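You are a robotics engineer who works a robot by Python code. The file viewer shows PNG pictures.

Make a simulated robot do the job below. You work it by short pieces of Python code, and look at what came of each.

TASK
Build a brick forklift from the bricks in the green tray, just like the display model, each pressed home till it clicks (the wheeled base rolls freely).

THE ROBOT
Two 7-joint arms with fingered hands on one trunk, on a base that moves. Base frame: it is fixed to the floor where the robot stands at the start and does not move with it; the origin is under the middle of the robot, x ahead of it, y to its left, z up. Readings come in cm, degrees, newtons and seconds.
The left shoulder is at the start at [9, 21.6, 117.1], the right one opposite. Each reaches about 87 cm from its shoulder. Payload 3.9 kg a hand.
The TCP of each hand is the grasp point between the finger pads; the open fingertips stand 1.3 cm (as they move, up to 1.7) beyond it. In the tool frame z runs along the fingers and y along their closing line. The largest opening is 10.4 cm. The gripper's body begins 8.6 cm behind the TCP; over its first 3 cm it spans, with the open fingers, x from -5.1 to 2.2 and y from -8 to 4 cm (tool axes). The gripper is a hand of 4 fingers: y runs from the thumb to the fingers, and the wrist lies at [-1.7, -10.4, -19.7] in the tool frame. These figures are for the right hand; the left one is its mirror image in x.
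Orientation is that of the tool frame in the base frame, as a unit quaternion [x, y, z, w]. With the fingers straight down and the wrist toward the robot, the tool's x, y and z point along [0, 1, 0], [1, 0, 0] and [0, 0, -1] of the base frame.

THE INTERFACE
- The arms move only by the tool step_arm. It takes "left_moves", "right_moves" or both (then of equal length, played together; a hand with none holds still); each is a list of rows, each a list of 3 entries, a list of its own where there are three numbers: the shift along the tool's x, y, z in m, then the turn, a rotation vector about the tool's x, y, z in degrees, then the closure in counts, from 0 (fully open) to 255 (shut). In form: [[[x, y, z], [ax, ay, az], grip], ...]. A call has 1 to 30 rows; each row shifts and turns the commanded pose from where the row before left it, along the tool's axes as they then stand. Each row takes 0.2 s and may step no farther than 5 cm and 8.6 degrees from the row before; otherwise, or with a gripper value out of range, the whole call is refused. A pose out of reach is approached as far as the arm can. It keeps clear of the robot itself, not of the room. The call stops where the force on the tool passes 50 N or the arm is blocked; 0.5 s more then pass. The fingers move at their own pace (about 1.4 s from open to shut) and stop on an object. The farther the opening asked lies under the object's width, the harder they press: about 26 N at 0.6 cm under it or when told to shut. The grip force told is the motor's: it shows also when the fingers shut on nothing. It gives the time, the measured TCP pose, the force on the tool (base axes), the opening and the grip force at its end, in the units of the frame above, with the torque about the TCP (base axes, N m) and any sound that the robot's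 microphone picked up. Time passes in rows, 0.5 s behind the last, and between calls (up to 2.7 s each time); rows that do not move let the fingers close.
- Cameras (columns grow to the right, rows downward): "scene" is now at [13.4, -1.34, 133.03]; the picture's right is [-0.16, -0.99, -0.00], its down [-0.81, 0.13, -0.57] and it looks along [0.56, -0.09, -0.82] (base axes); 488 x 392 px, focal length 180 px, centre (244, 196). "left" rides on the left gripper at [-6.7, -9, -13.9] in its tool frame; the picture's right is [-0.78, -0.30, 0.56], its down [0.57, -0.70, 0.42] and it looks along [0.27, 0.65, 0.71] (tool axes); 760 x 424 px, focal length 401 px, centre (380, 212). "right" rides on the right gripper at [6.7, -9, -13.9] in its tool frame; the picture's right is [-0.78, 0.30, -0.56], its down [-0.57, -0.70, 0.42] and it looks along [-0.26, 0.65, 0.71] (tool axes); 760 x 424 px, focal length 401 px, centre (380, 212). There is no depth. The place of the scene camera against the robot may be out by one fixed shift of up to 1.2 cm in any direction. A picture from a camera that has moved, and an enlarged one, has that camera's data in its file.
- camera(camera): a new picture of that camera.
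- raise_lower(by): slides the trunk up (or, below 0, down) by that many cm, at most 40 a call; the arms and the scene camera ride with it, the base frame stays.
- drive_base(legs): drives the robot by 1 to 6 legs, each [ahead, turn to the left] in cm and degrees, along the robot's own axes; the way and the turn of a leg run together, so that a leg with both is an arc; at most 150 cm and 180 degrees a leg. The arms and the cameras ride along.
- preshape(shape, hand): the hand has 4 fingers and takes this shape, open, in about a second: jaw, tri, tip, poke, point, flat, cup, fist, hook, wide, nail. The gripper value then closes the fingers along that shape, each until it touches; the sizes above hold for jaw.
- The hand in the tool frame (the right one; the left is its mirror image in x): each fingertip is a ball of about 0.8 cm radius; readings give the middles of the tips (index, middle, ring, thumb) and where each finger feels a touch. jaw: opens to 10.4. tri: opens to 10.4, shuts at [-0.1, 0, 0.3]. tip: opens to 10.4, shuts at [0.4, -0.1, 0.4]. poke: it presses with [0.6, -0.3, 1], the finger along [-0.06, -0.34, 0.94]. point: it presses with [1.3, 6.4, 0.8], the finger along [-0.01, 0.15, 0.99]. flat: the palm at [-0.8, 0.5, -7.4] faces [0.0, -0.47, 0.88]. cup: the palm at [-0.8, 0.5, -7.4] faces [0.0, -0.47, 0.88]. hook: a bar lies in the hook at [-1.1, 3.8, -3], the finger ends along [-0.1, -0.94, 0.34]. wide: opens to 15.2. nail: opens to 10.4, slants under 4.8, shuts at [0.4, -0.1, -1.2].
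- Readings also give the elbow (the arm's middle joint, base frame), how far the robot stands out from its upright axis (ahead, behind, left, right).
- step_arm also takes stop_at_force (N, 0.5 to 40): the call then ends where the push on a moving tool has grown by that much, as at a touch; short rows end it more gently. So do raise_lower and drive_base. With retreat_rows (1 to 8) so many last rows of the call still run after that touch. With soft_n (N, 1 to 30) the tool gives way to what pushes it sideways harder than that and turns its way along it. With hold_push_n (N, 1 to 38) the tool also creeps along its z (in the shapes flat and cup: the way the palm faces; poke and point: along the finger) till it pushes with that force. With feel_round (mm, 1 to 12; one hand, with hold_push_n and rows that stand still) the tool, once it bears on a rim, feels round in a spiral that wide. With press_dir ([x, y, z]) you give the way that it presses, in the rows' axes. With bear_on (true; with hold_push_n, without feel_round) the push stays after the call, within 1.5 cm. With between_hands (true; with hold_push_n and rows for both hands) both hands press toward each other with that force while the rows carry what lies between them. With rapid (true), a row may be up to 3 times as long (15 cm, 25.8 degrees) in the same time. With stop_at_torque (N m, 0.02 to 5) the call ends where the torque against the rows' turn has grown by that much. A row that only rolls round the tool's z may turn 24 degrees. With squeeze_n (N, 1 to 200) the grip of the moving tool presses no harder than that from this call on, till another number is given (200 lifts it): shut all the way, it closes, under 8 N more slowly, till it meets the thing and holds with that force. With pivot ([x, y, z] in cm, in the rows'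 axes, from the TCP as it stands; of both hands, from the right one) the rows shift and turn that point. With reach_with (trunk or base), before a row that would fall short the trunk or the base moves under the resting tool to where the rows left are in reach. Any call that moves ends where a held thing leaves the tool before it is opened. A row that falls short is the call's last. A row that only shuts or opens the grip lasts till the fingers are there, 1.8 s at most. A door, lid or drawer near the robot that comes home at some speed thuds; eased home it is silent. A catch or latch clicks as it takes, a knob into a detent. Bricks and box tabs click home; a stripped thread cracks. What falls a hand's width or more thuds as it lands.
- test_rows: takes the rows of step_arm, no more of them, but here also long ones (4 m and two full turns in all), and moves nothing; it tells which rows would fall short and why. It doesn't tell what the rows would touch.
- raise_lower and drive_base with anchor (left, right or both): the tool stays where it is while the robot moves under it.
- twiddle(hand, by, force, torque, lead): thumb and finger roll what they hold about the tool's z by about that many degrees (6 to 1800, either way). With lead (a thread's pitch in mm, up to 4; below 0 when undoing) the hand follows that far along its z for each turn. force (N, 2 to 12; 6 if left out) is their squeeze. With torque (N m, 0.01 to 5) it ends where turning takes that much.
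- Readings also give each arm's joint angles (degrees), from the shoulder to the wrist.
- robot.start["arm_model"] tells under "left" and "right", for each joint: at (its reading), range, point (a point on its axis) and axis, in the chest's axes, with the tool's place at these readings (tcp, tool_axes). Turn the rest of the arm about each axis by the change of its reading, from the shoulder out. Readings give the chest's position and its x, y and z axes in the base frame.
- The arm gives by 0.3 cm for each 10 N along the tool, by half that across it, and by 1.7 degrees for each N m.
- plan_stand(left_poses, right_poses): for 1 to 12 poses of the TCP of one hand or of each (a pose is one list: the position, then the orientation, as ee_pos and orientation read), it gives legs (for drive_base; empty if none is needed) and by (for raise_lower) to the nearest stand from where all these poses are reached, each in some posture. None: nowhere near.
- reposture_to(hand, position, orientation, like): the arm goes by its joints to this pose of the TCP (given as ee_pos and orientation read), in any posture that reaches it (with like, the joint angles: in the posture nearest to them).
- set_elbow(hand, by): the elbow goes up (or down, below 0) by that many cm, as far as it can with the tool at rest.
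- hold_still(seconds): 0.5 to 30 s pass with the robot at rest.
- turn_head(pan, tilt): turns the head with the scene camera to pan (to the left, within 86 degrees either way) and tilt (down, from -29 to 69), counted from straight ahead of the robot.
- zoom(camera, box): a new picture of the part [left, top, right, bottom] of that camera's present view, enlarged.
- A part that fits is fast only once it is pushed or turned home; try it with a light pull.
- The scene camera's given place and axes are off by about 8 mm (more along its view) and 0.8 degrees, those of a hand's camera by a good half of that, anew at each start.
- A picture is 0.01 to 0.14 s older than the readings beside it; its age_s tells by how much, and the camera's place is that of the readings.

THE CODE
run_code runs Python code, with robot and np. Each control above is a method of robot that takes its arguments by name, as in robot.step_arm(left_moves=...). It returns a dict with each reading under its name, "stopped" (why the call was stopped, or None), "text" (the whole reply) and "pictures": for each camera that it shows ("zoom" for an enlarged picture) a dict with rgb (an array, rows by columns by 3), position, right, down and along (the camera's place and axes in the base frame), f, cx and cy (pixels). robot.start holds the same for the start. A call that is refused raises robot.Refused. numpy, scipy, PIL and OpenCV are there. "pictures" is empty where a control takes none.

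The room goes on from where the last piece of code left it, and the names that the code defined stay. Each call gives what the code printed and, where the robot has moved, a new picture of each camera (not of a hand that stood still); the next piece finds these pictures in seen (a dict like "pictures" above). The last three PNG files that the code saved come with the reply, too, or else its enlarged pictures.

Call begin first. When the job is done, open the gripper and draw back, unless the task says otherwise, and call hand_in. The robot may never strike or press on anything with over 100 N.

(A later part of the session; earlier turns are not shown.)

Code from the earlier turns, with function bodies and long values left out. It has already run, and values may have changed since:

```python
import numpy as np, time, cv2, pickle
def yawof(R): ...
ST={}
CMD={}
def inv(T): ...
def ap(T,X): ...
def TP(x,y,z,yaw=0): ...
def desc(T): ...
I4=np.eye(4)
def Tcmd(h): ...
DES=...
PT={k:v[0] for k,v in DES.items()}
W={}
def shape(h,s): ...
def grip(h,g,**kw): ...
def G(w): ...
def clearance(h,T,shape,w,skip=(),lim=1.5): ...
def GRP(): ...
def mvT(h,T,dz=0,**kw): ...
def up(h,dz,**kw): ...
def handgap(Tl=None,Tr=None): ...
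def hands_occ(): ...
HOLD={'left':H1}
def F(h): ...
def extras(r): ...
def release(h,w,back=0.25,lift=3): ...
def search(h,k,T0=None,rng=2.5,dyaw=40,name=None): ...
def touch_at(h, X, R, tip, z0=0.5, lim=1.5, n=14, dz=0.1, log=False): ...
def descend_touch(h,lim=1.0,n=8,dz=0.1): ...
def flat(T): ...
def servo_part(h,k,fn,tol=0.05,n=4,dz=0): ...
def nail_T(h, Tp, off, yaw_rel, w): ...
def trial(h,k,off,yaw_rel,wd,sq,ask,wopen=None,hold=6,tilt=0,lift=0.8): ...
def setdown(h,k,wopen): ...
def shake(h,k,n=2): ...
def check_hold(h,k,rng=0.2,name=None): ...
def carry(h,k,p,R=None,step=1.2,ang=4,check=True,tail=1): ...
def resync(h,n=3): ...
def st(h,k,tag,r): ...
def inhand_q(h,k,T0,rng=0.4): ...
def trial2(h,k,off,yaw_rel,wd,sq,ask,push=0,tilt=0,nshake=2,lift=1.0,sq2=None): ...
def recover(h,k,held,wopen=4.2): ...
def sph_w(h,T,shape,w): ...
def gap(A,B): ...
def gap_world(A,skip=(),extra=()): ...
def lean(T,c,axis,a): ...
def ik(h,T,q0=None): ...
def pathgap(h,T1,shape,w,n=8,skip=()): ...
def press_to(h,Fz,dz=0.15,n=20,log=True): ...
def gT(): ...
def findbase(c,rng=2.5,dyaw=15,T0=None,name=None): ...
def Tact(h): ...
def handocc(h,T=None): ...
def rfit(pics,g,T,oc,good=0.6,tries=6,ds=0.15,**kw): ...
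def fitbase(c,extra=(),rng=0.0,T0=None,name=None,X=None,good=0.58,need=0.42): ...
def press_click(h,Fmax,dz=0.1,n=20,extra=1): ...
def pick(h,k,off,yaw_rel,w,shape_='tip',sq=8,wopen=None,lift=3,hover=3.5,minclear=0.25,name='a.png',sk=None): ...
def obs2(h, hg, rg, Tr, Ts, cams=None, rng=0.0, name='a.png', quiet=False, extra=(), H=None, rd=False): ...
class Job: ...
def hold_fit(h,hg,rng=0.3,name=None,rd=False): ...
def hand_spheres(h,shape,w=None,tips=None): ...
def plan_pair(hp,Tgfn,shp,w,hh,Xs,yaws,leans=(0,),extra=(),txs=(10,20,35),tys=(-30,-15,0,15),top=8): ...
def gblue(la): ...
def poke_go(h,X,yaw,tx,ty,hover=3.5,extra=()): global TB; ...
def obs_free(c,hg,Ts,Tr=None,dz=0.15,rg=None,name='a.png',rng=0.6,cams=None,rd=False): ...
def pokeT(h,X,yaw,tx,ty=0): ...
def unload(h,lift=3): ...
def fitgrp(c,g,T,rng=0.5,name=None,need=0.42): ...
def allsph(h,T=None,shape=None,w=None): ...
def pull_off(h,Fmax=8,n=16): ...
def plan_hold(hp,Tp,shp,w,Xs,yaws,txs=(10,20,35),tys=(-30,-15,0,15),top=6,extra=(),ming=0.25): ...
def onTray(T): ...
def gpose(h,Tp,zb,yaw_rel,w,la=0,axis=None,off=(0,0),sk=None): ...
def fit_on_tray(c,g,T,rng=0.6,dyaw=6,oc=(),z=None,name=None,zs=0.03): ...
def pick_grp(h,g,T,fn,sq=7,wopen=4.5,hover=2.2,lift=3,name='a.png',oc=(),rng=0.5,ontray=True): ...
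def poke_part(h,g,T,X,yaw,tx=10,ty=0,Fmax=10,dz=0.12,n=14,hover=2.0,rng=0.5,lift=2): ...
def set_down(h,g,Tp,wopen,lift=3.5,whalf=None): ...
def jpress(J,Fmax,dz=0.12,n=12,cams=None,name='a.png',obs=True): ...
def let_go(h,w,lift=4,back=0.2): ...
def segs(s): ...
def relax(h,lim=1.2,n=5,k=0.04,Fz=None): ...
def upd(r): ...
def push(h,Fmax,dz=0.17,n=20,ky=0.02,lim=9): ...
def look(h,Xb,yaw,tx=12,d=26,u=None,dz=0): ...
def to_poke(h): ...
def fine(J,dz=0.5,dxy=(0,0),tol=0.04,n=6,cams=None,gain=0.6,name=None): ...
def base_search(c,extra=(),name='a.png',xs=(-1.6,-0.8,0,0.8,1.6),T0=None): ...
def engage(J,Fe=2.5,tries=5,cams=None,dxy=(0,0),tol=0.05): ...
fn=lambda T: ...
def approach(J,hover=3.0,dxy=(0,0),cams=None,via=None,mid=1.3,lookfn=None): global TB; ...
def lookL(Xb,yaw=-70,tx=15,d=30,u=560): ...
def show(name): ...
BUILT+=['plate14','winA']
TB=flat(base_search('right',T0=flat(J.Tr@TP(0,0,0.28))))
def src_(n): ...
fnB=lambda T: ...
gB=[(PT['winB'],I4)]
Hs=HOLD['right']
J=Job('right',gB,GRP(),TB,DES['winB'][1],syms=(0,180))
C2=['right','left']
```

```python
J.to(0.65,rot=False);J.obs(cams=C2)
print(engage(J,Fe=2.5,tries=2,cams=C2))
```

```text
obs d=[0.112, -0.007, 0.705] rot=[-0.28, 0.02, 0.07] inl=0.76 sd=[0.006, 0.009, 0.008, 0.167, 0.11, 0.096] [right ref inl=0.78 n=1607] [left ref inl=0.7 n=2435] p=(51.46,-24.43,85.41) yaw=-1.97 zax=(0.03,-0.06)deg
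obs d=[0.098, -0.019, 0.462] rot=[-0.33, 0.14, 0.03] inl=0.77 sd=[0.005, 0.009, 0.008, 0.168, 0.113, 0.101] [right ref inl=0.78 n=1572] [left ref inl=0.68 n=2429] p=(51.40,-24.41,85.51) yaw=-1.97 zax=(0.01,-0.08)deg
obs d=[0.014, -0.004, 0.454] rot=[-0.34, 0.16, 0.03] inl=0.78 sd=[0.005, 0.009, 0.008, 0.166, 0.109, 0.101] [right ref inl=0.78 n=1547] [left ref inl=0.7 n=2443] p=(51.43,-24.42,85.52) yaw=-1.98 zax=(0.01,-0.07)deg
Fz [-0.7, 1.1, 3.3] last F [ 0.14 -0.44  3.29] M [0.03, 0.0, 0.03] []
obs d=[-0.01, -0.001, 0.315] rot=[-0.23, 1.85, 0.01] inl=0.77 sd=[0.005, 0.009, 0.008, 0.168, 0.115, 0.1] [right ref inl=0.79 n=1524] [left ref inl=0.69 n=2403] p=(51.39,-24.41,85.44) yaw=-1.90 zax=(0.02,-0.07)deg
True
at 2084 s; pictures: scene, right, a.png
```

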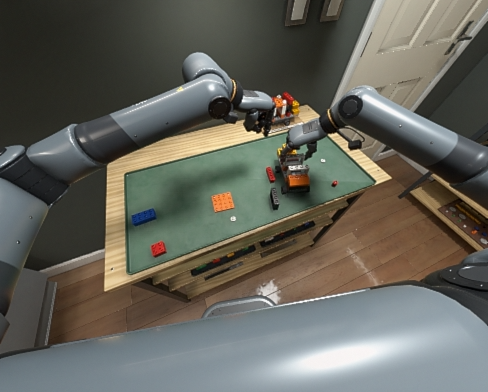

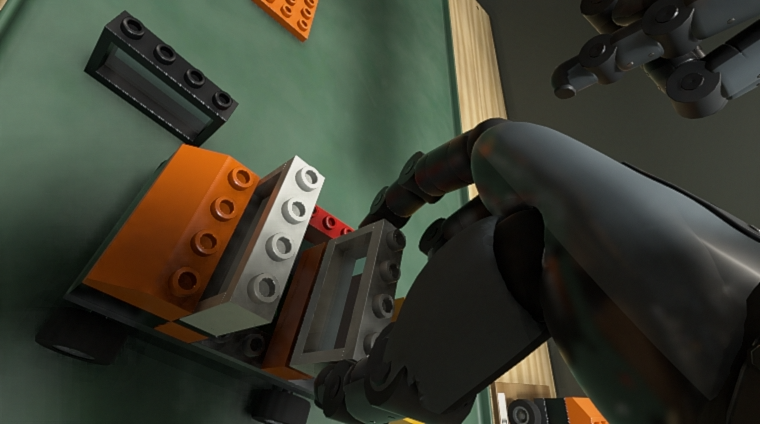

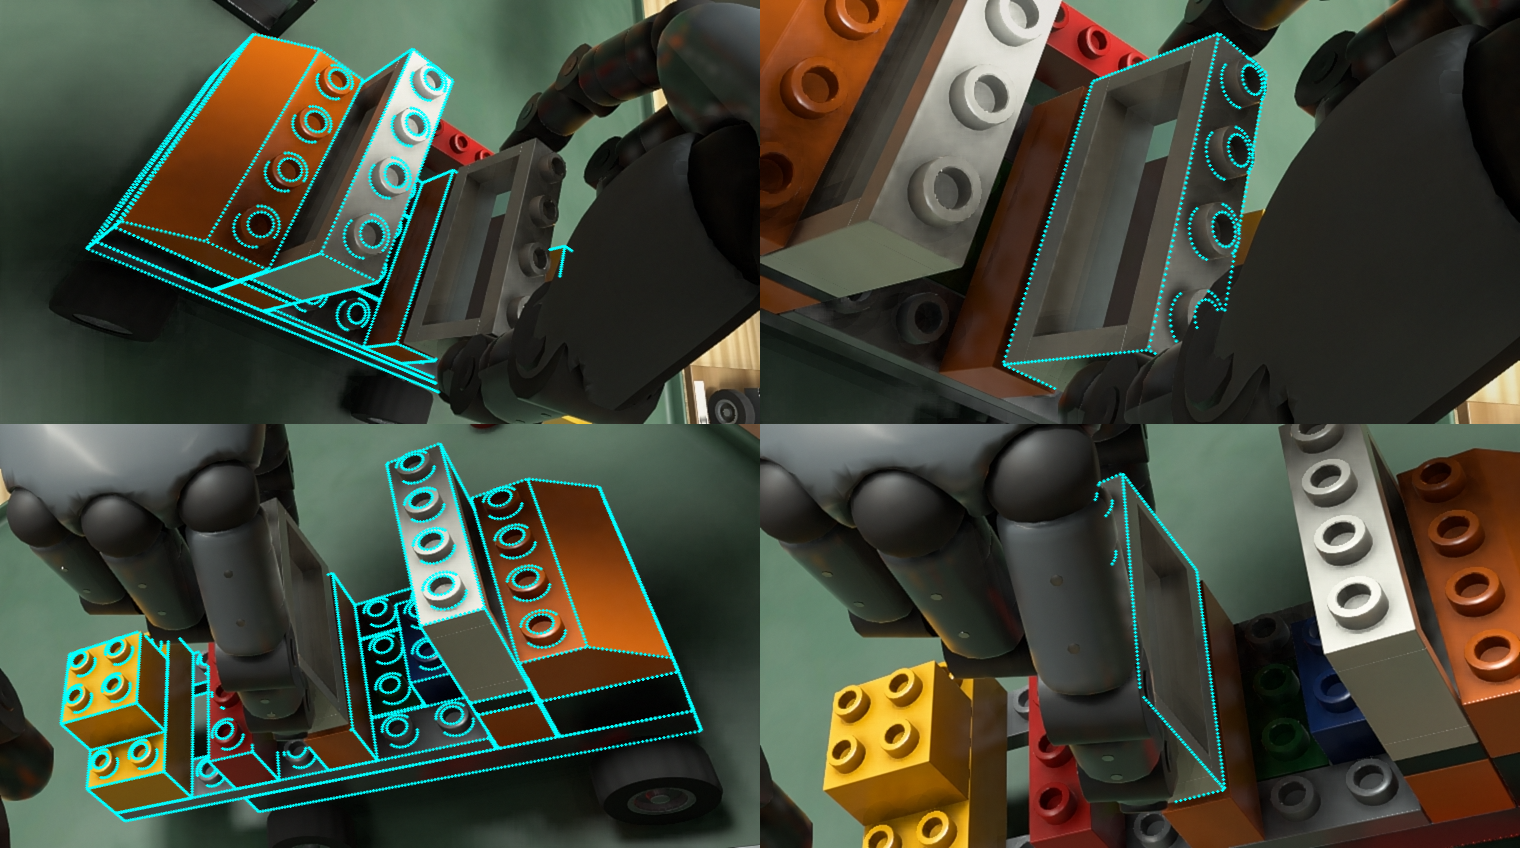

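```python
grip('right',255,squeeze_n=15,tail=3,quiet=True);print(ST['right_gripper_width'],F('right'))
r=jpress(J,8,dz=0.2,n=2,cams=C2)
if not r and abs(J.a[1])<5: r=jpress(J,16,dz=0.2,n=6,cams=C2)
print(r)
```

```text
5.82 [-0.1  -0.6   2.58]
Fz [5.9, 9.4] last F [ 0.38 -0.52  9.38] M [0.01, 0.05, -0.07] []
obs d=[-0.011, 0.003, 0.275] rot=[-0.36, 4.78, 0.19] inl=0.76 sd=[0.005, 0.009, 0.008, 0.178, 0.129, 0.106] [right ref inl=0.8 n=1527] [left ref inl=0.68 n=2356] p=(51.31,-24.42,85.16) yaw=-1.82 zax=(0.18,-0.05)deg
   >>> heard click at 2089.9
Fz [8.8, 10.8, 13.7, 15.9] last F [ 0.07 -1.04 15.94] M [0.0, 0.03, -0.01] [(2, {'heard': 'click'})]
obs d=[-0.011, 0.008, -0.011] rot=[0.07, 0.3, 0.21] inl=0.76 sd=[0.006, 0.009, 0.009, 0.176, 0.128, 0.1] [right ref inl=0.82 n=1441] [left ref inl=0.69 n=2405] p=(51.43,-24.48,84.76) yaw=-1.84 zax=(0.22,-0.08)deg
True
at 2091 s; pictures: scene, right, a.png
```

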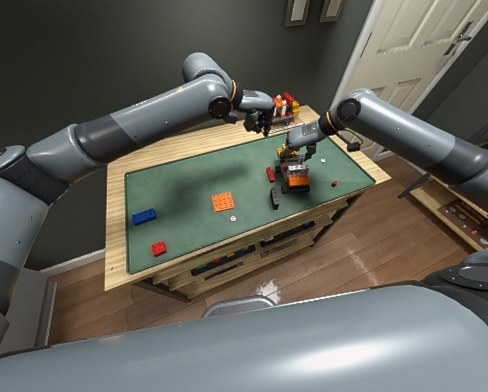

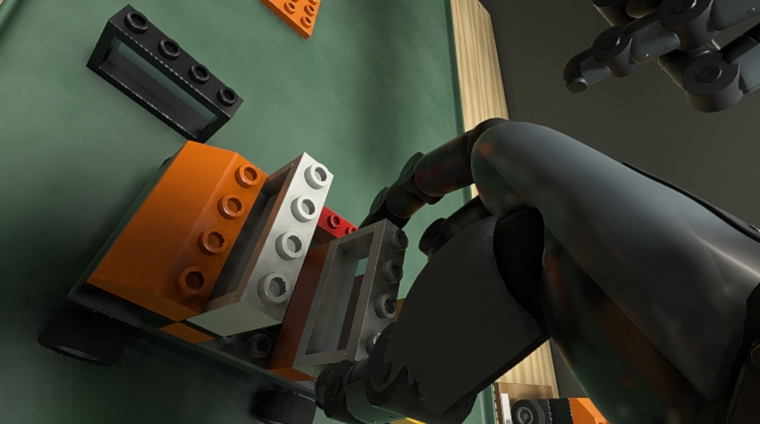

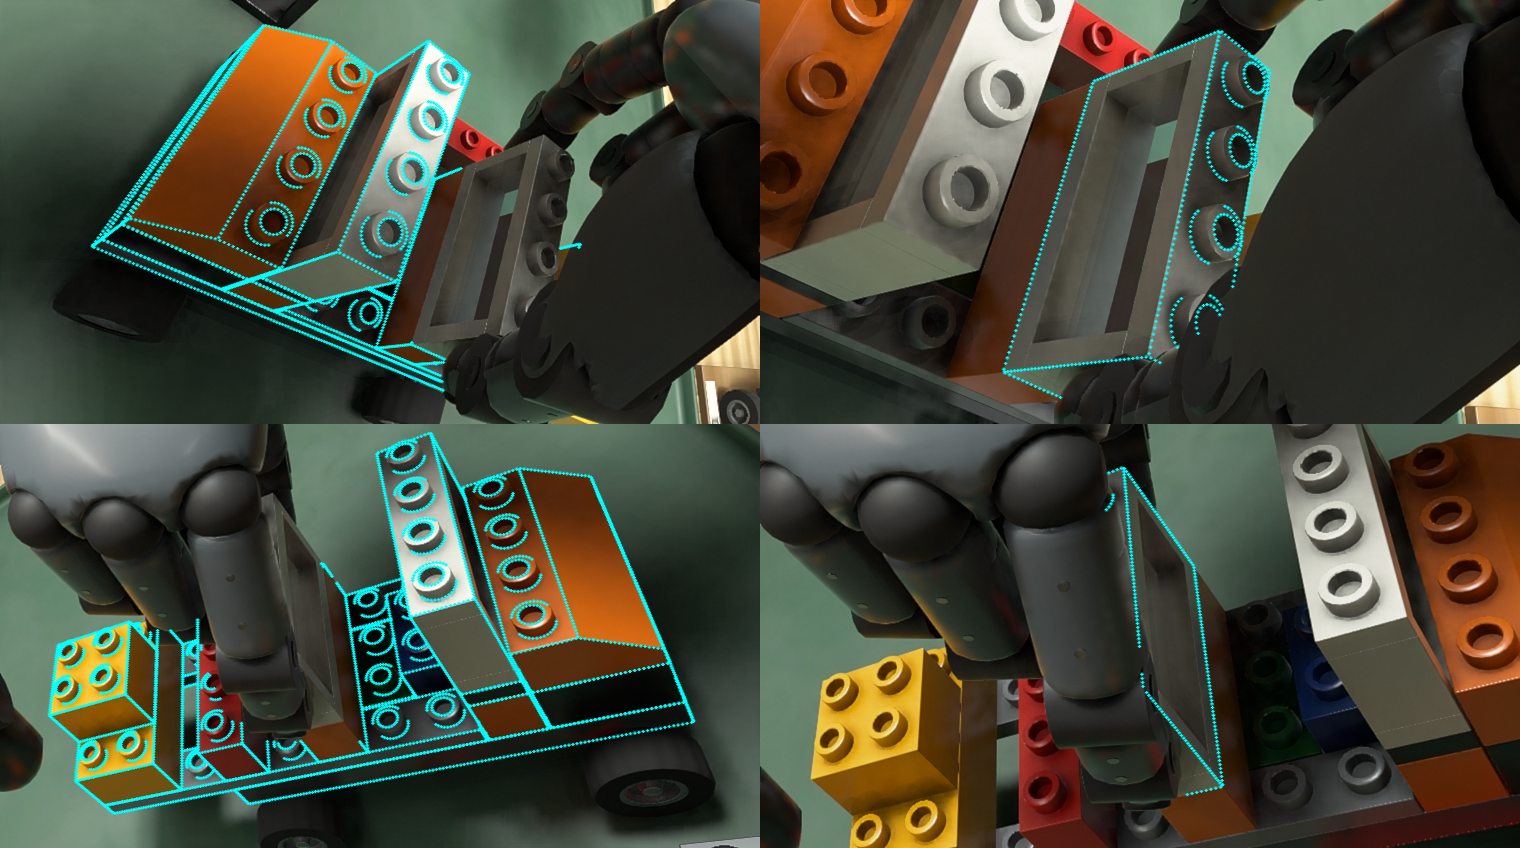

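```python
up('right',0.55,step=0.15,tail=3,quiet=True);print(F('right'))
let_go('right',6.34,lift=5,back=0.1)
BUILT+=['winB']
resync('right');TB=flat(base_search('right',T0=TP(51.55,-24.48,85.62,-1.85)))
def scan(h,k,zb,w,wopen,las=(0,),yrs=(0,180),yawrng=(-180,180)):
    for yr in yrs:
        for la in las:
            Tg=gpose(h,W[k],zb,yr,w,la=la);H=inv(Tg)@W[k];e,m=ik(h,Tg)[1:]
            if e>0.5: continue
            print(h,'yr',yr,'la',la,'yaw',round(yawof(Tg[:3,:3])),'m',round(m),clearance(h,Tg,'tip',wopen,skip=(k,),lim=2),round(gap_world(sph_w(h,Tg,'tip',wopen),skip=(k,)),2))
            for a in (0,180):
                Tt=TB@DES[k][1]@TP(0,0,0,a)@inv(H);e,m=ik(h,Tt)[1:]
                if e<0.5: print('     seat',a,'yaw',round(yawof(Tt[:3,:3])),'m',round(m),clearance(h,Tt,'tip',wopen,skip=(k,),lim=2))
for h in ('right','left'): scan(h,'winK',2.3,6.34,7.5,las=(-10,0,10))
```

```text
[ 0.23 -0.79  8.01]
resync right [-0.06 -0.05 -0.06] [-0.08  0.08  0.02]
base [0.72, 0.33, 0.31, 0.27, 0.26] p=(51.44,-24.50,85.69) yaw=-1.87 zax=(-0.05,0.11)deg
right yr 0 la -10 yaw -11 m 5 {'slope': 1.03, 'tray': 1.72} 1.03
     seat 0 yaw 80 m 39 {'redA': 1.73, 'winB': 1.76, 'tray': 7.33}
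     seat 180 yaw -100 m 19 {'redA': 1.73, 'winB': 1.65, 'tray': 7.33}
right yr 0 la 0 yaw -11 m 5 {'black24': 1.24, 'slope': 0.12, 'tray': 1.71} 0.12
     seat 0 yaw 80 m 42 {'redA': 1.75, 'winB': 1.88, 'tray': 7.32}
     seat 180 yaw -100 m 11 {'redA': 1.75, 'winB': 1.07, 'tray': 7.32}
right yr 0 la 10 yaw -11 m 4 {'base': 1.94, 'black24': 0.3, 'slope': -0.79, 'winA': 1.88, 'tray': 1.7} -0.79
     seat 0 yaw 80 m 35 {'redA': 1.76, 'winB': 1.89, 'tray': 7.31}
     seat 180 yaw -100 m 1 {'redA': 1.76, 'winB': 0.52, 'tray': 7.31}
right yr 180 la -10 yaw 169 m 24 {'tray': 1.7} 1.7
     seat 0 yaw -100 m 1 {'redA': 1.76, 'winB': 0.52, 'tray': 7.31}
     seat 180 yaw 80 m 35 {'redA': 1.76, 'winB': 1.89, 'tray': 7.31}
right yr 180 la 0 yaw 169 m 25 {'tray': 1.71} 1.71
     seat 0 yaw -100 m 11 {'redA': 1.75, 'winB': 1.07, 'tray': 7.32}
     seat 180 yaw 80 m 42 {'redA': 1.75, 'winB': 1.88, 'tray': 7.32}
right yr 180 la 10 yaw 169 m 26 {'tray': 1.72} 1.72
     seat 0 yaw -100 m 19 {'redA': 1.73, 'winB': 1.65, 'tray': 7.33}
     seat 180 yaw 80 m 39 {'redA': 1.73, 'winB': 1.76, 'tray': 7.33}
left yr 0 la -10 yaw 4 m 28 {'tray': 1.7} 1.7
     seat 180 yaw -84 m 16 {'redA': 1.76, 'winB': 1.89, 'tray': 7.31}
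left yr 0 la 0 yaw 5 m 30 {'tray': 1.71} 1.71
     seat 180 yaw -84 m 28 {'redA': 1.75, 'winB': 1.88, 'tray': 7.32}
left yr 0 la 10 yaw 4 m 31 {'tray': 1.72} 1.72
     seat 180 yaw -84 m 33 {'redA': 1.73, 'winB': 1.76, 'tray': 7.33}
left yr 180 la -10 yaw -176 m 26 {'slope': 1.86, 'tray': 1.72} 1.72
     seat 0 yaw -84 m 33 {'redA': 1.73, 'winB': 1.76, 'tray': 7.33}
left yr 180 la 0 yaw -175 m 21 {'black24': 1.95, 'slope': 1.12, 'tray': 1.71} 1.12
     seat 0 yaw -84 m 28 {'redA': 1.75, 'winB': 1.88, 'tray': 7.32}
left yr 180 la 10 yaw -176 m 14 {'black24': 1.19, 'slope': 0.45, 'tray': 1.7} 0.45
     seat 0 yaw -84 m 16 {'redA': 1.76, 'winB': 1.89, 'tray': 7.31}
at 2101 s; pictures: scene, right, a.png
```

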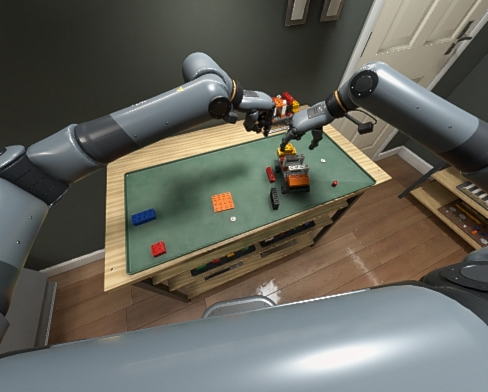

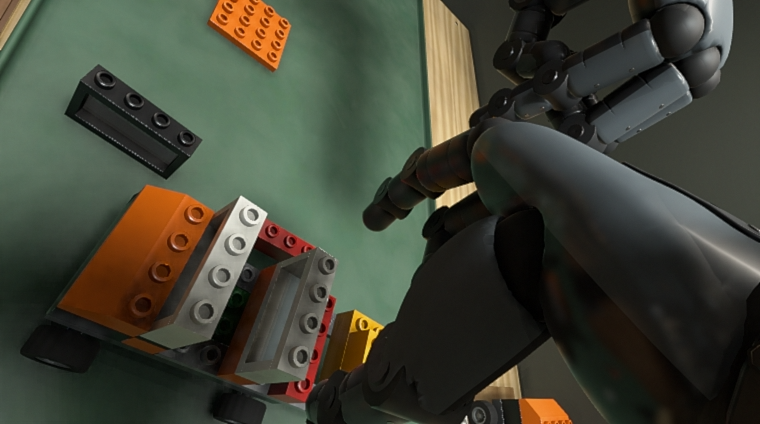

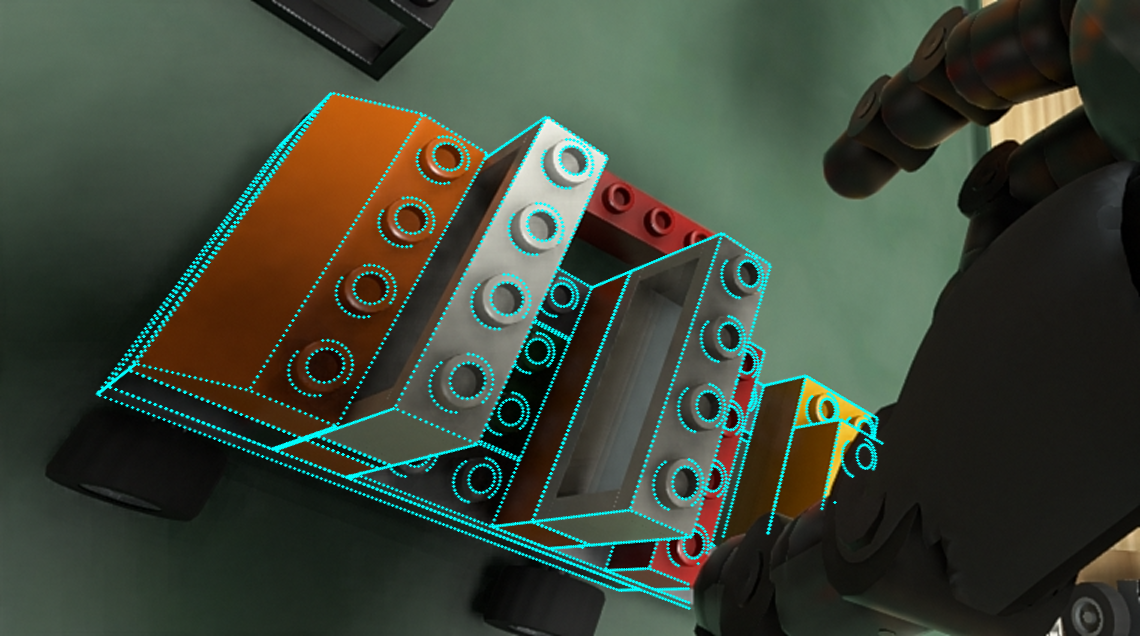

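```python
fnK=lambda T: gpose('left',T,2.3,0,6.34,la=8)
Tg=fnK(W['winK']);H=inv(Tg)@W['winK'];Tt=TB@DES['winK'][1]@TP(0,0,0,180)@inv(H);print(desc(Tt),np.round(Tt[:3,2],2))
print(desc(DES['slope'][1]),desc(DES['winA'][1]))
plan_hold('left',Tt,'tip',6.3,[(-2.4,0,6.75),(-4.0,0,4.83)],[10,30,50,70,90,110],top=12)
```

```text
p=(57.50,-24.68,90.97) yaw=6.03 zax=(7.97,-0.26)deg [ 0.14 -0.   -0.99]
p=(-4.80,0.00,1.92) yaw=-90.00 zax=(0.00,-0.00)deg p=(-2.40,0.00,2.56) yaw=90.00 zax=(0.00,0.00)deg
(2.85, 0.31, (-4.0, 0, 4.83), 30, 10, 0) 16
(2.14, 0.31, (-4.0, 0, 4.83), 50, 10, 0) 12
(3.36, 0.49, (-4.0, 0, 4.83), 50, 20, 0) 13
(2.47, 0.38, (-4.0, 0, 4.83), 70, 20, 0) 25
(2.24, 1.32, (-2.4, 0, 6.75), 10, 10, 15) 13
(2.68, 0.73, (-4.0, 0, 4.83), 70, 10, -15) 11
(2.96, 0.75, (-4.0, 0, 4.83), 90, 10, -15) 22
(3.15, 0.69, (-4.0, 0, 4.83), 110, 10, -15) 33
(2.9, 1.14, (-2.4, 0, 6.75), 50, 35, 0) 16
(4.84, 0.73, (-4.0, 0, 4.83), 50, 35, 0) 14
(3.62, 0.45, (-4.0, 0, 4.83), 70, 35, 0) 30
(2.11, 1.3, (-2.4, 0, 6.75), 110, 10, -15) 33
at 2101 s; pictures: none, as the robot has not moved
```

```python
fnK=lambda T: gpose('left',T,2.3,0,6.34,la=0)
# right hand aside and up
T1=Tcmd('right').copy();T1[:3,3]+=[2,-14,3];print(pathgap('right',T1,'tip',7.5));mvT('right',T1,quiet=True)
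Tg=fnK(W['winK']);T2=TP(0,0,12)@Tg;print(pathgap('left',T2,'poke',0),handgap(T2,None))
mvT('left',T2,quiet=True,tail=1)
shape('left','tip');grip('left',G(7.5),tail=3,quiet=True);print(ST['left_fingertips'])
resync('left')
W['winK']=search('left','winK',rng=1.2,dyaw=12,name='a.png')
```

```text
[4.94 2.3 ]
[15.51  7.23] 17.4
[[-1.06, 4.52, 0.51], [1.15, -0.28, -4.64], [2.99, -0.71, -5.47], [-0.06, -4.68, 0.35]]
resync left [0.11 0.16 0.02] [-0.14  0.08 -0.2 ]
locate winK p=(43.45,-16.18,82.51) yaw=-3.41 zax=(0.00,0.00)deg {'n': 452, 'inl': 0.9, 'rms': 0.0097, 'sd': [0.013, 0.01, 0.039, 0.091]}
at 2110 s; pictures: scene, right, left, a.png
```

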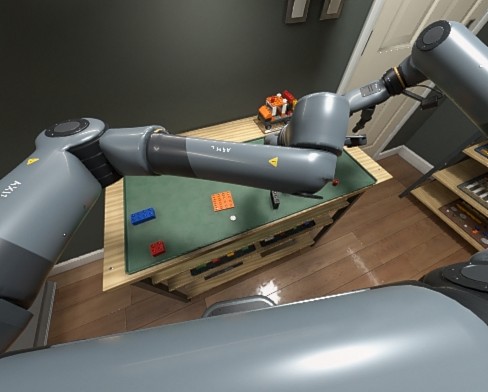

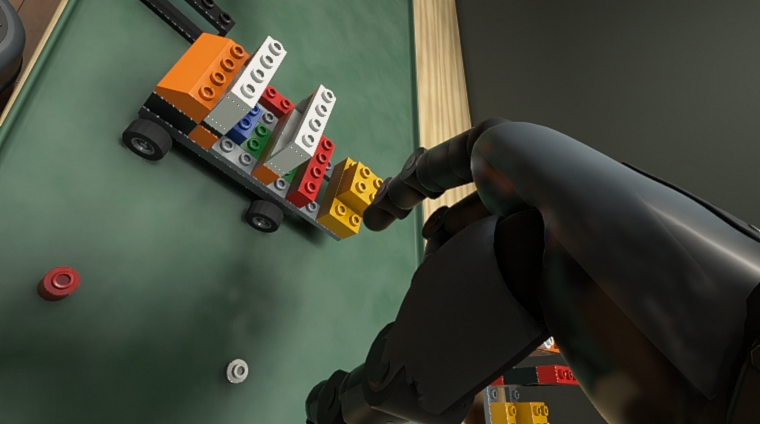

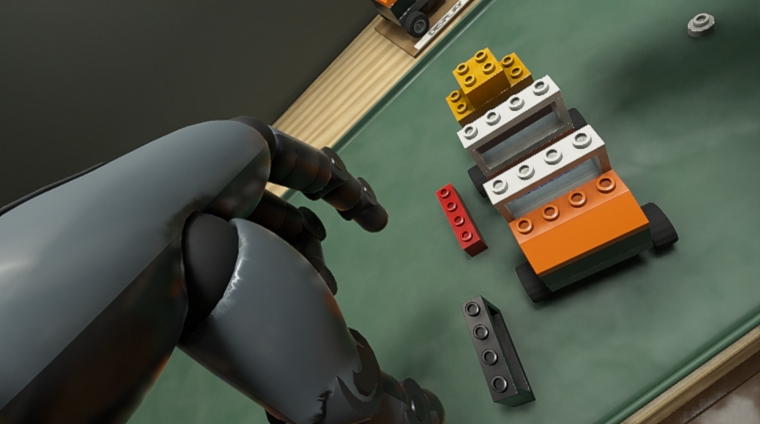

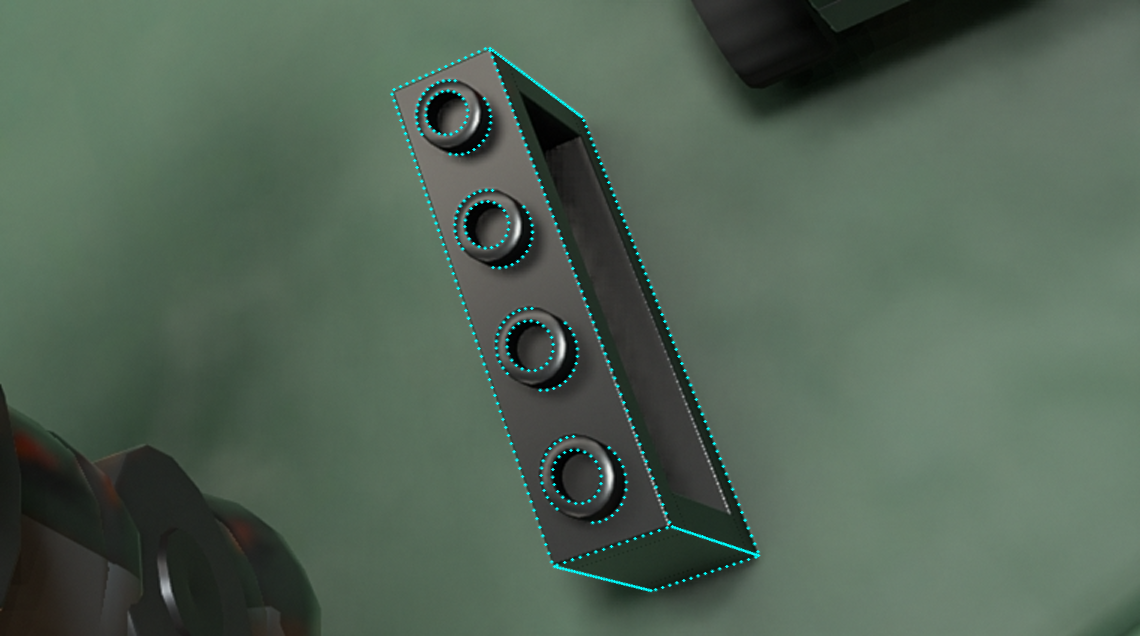

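```python
gK=[(PT['winK'],I4)]
pick_grp('left',gK,W['winK'],fnK,sq=8,wopen=7.5,hover=3.2,lift=3,rng=0.4)
W.pop('winK');print(F('left'))
```

```text
tray fit p=(43.66,-16.20,82.41) yaw=-3.51 zax=(0.01,-0.01)deg 0.86 452
tray fit p=(43.43,-16.07,82.34) yaw=-3.72 zax=(0.00,-0.02)deg 0.91 411
closed w 6.07 gf 8.5 [0.03 0.14 0.12] [[-0.99, 3.49, 0.46], [0.02, -3.84, 0.3]]
hold p=(43.40,-16.05,83.45) yaw=-3.90 zax=(0.24,0.04)deg tool [-0.5  -0.09  2.54] 0.88 w 5.82
[ 0.07  0.25 -0.09]
at 2118 s; pictures: scene, left, a.png
```

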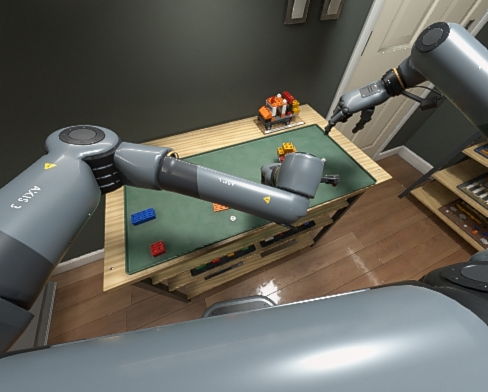

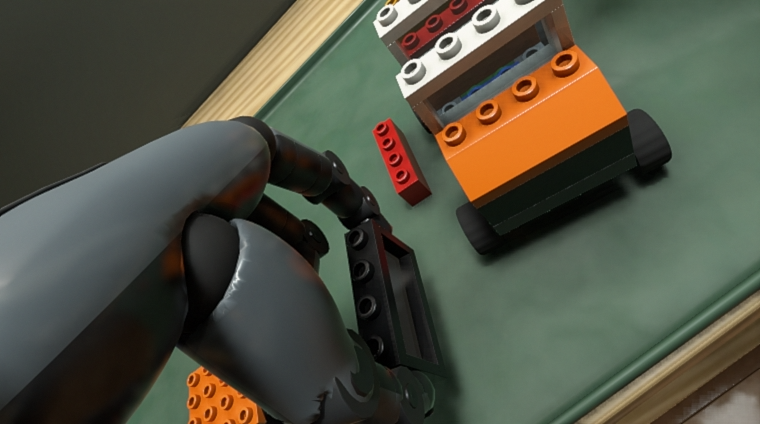

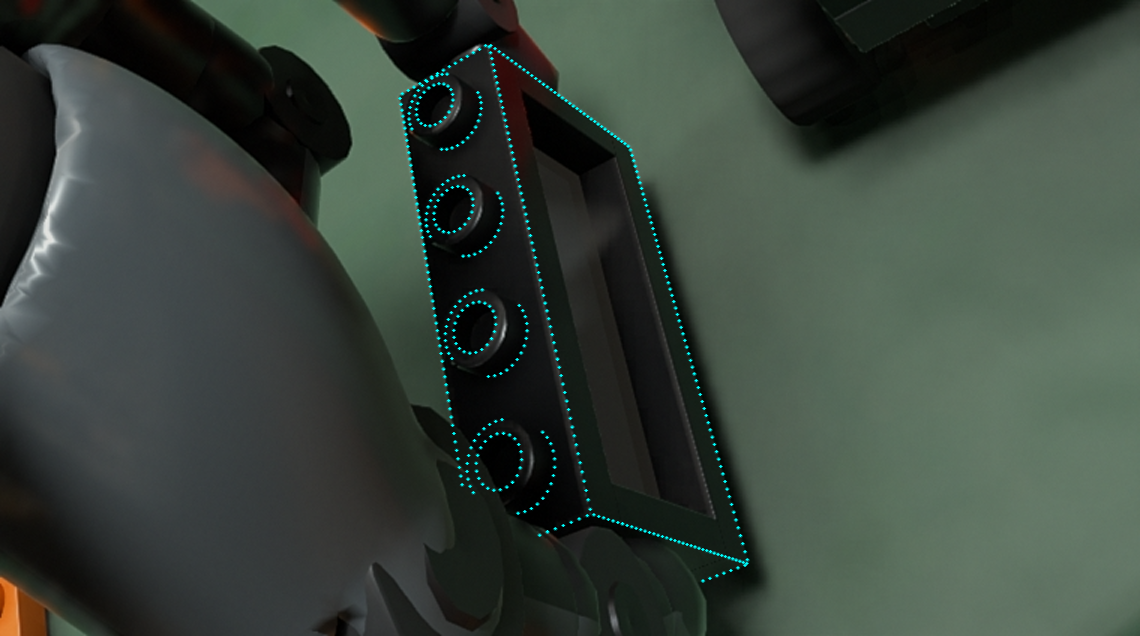

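```python
up('left',9,step=2,quiet=True)
J=Job('left',gK,GRP(),TB,DES['winK'][1]);J.Ts=DES['winK'][1]@TP(0,0,0,180)
print(desc(J.target(3)),yawof(J.target(3)[:3,:3]))
to_poke('right')
for yaw,tx,d,u in [(70,15,30,200),(80,15,30,200),(90,20,30,200),(100,20,30,200)]:
    T=look('right',(4.5,0,3),yaw,tx,d,u);print(yaw,np.round(T[:3,3],1),handgap(J.target(0),T),handgap(J.target(6),T),np.round(ik('right',T)[1:],1))
```

```text
p=(57.53,-24.71,93.79) yaw=6.12 zax=(0.05,-0.24)deg -83.87516351092596
70 [ 60.9 -34.7  99.5] 3.9 3.3 [ 0.  32.3]
80 [ 62.6 -33.7  99.5] 3.5 2.8 [ 0.  24.7]
90 [ 64.1 -33.3  98.8] 3.9 3.7 [ 0.  11.5]
100 [ 65.5 -31.8  98.8] 3.7 3.5 [4.4 1.3]
at 2123 s; pictures: scene, right, left
```

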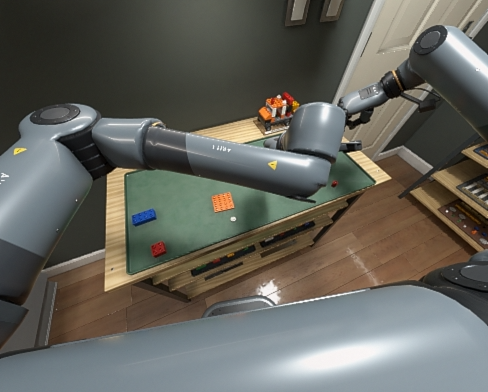

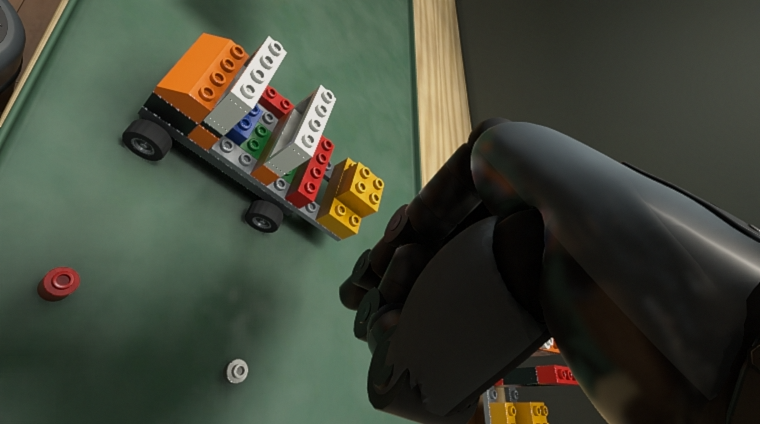

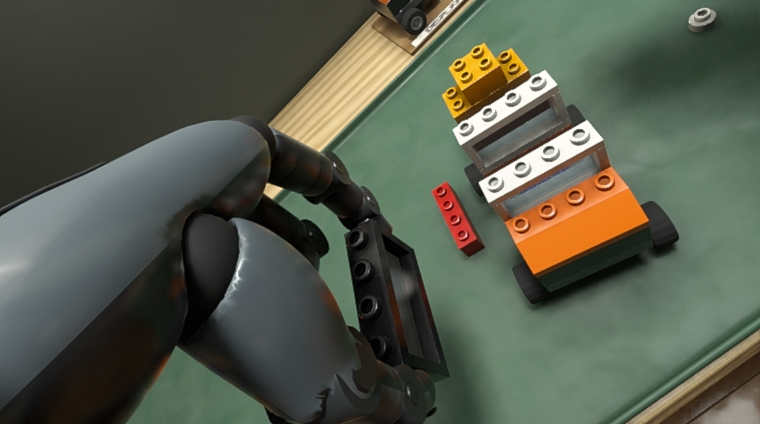

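```python
T=look('right',(4.5,0,3),78,15,30,200);mvT('right',T,quiet=True,tail=2)
C2=['left','right']
def lf(): resync('right')
approach(J,hover=3.0,cams=C2,via=np.array([-2,8.]),mid=1.2,lookfn=lf)
```

```text
pathgap [2.9  3.45]
resync right [ 0.32 -0.14 -0.01] [ 0.01 -0.14 -0.17]
resync left [-0.02 -0.12 -0.1 ] [0.   0.27 0.64]
hold p=(57.07,-24.84,91.52) yaw=-92.06 zax=(-0.08,0.77)deg tool [-0.44 -0.06  2.58] 0.72 w 5.98
base [0.79, 0.4, 0.31, 0.27, 0.27] p=(51.34,-24.66,85.66) yaw=-2.04 zax=(0.10,0.03)deg
obs d=[0.115, 0.023, 3.322] rot=[-0.91, -0.29, -0.14] inl=0.65 sd=[0.007, 0.012, 0.011, 0.235, 0.112, 0.103] [left ref inl=0.81 n=2414] [right ref inl=0.66 n=2892] p=(51.34,-24.66,85.65) yaw=-2.05 zax=(0.11,-0.01)deg
obs d=[-0.131, 0.003, 3.056] rot=[0.99, 0.54, 0.93] inl=0.7 sd=[0.006, 0.013, 0.011, 0.23, 0.103, 0.086] [left ref inl=0.81 n=2264] [right ref inl=0.67 n=2864] p=(51.40,-24.66,85.62) yaw=-1.90 zax=(0.04,0.18)deg
obs d=[0.162, 0.102, 1.25] rot=[-0.14, -0.31, -0.21] inl=0.62 sd=[0.007, 0.013, 0.012, 0.26, 0.122, 0.107] [left ref inl=0.78 n=2310] [right ref inl=0.66 n=2765] p=(51.22,-24.76,85.60) yaw=-1.86 zax=(0.39,0.07)deg
at 2137 s; pictures: scene, right, left, a.png
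```

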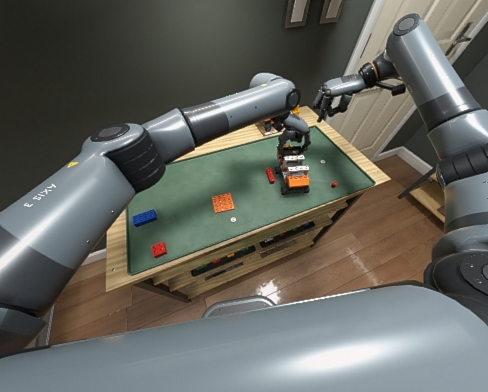

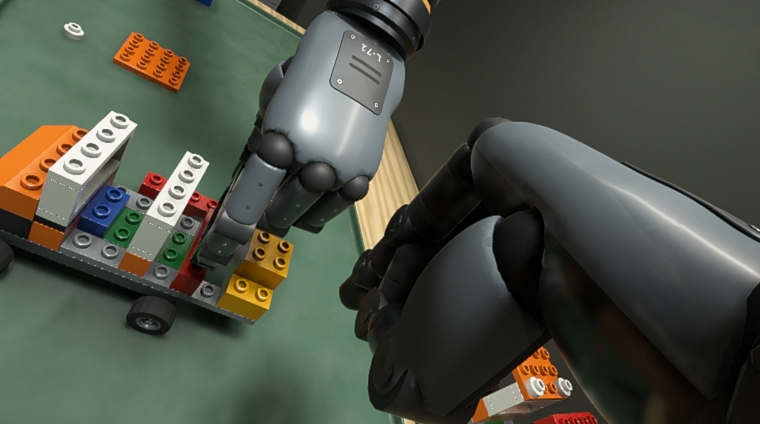

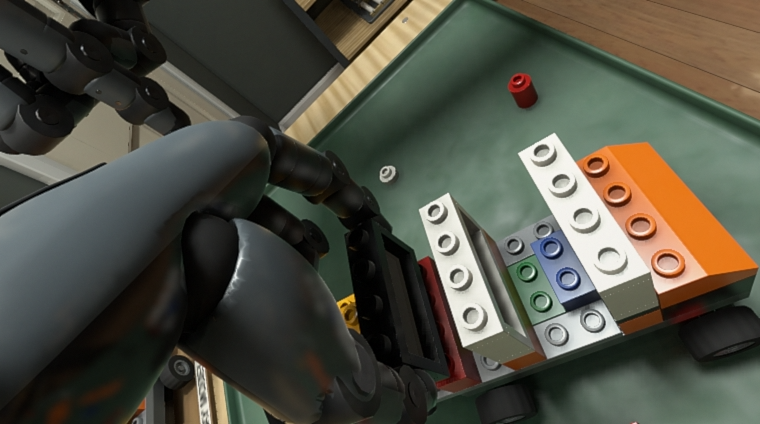

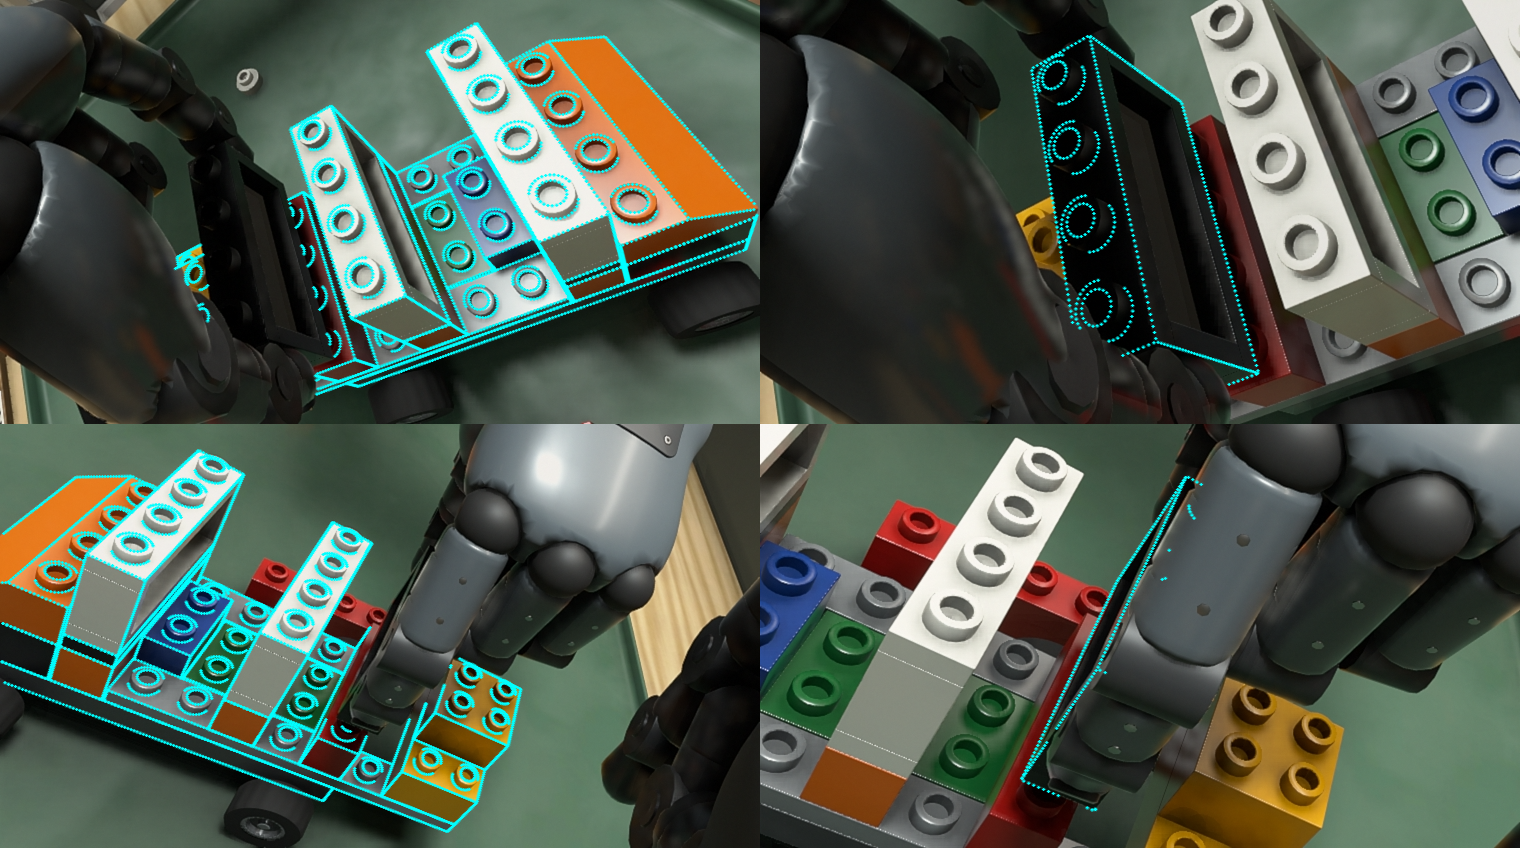

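```python
fine(J,1.0,cams=C2,n=2,tol=0.06)
H2=HOLD['left'].copy();J.obs(cams=['left']);print((inv(H2)@HOLD['left'])[:3,3]);HOLD['left']=H2
Xh=(-4.0,0,4.83);Th=pokeT('right',ap(flat(TB),Xh),110,10,-15)
T1=Tcmd('right').copy();T1[:3,3]=[56,-41,99];print(pathgap('right',T1,'poke',0));mvT('right',T1,quiet=True)
T2=Th.copy();T2[:3,3]+=[-1,-10,5];pg=pathgap('right',T2,'poke',0);print(pg);assert pg.min()>1.5;mvT('right',T2,quiet=True)
print(pathgap('right',TP(0,0,3.0)@Th,'poke',0),handgap(J.target(0),Th))
```

```text
obs d=[0.109, -0.057, 1.192] rot=[-0.72, -1.2, -1.4] inl=0.57 sd=[0.006, 0.015, 0.013, 0.255, 0.121, 0.12] [left ref inl=0.78 n=2198] [right ref inl=0.66 n=2786] p=(51.24,-24.65,85.56) yaw=-1.82 zax=(0.40,0.08)deg
obs d=[0.121, 0.062, 0.978] rot=[-1.18, -1.77, -1.61] inl=0.57 sd=[0.007, 0.014, 0.013, 0.286, 0.152, 0.098] [left ref inl=0.79 n=2167] [right ref inl=0.65 n=2781] p=(51.20,-24.77,85.64) yaw=-1.85 zax=(0.43,0.08)deg
obs d=[0.106, 0.072, 0.924] rot=[-0.28, -0.82, -1.24] inl=0.57 sd=[0.016, 0.021, 0.034, 0.286, 0.206, 0.164] [left ref inl=0.78 n=2169] p=(51.20,-24.77,85.65) yaw=-1.84 zax=(0.43,0.08)deg
[-0.02 -0.02 -0.05]
[ 4.07 11.35]
[7.27 7.84]
[3.25 1.53] 3.5
at 2142 s; pictures: scene, right, left, 3074_zoom.png, 3075_zoom.png, 3076_zoom.png
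```

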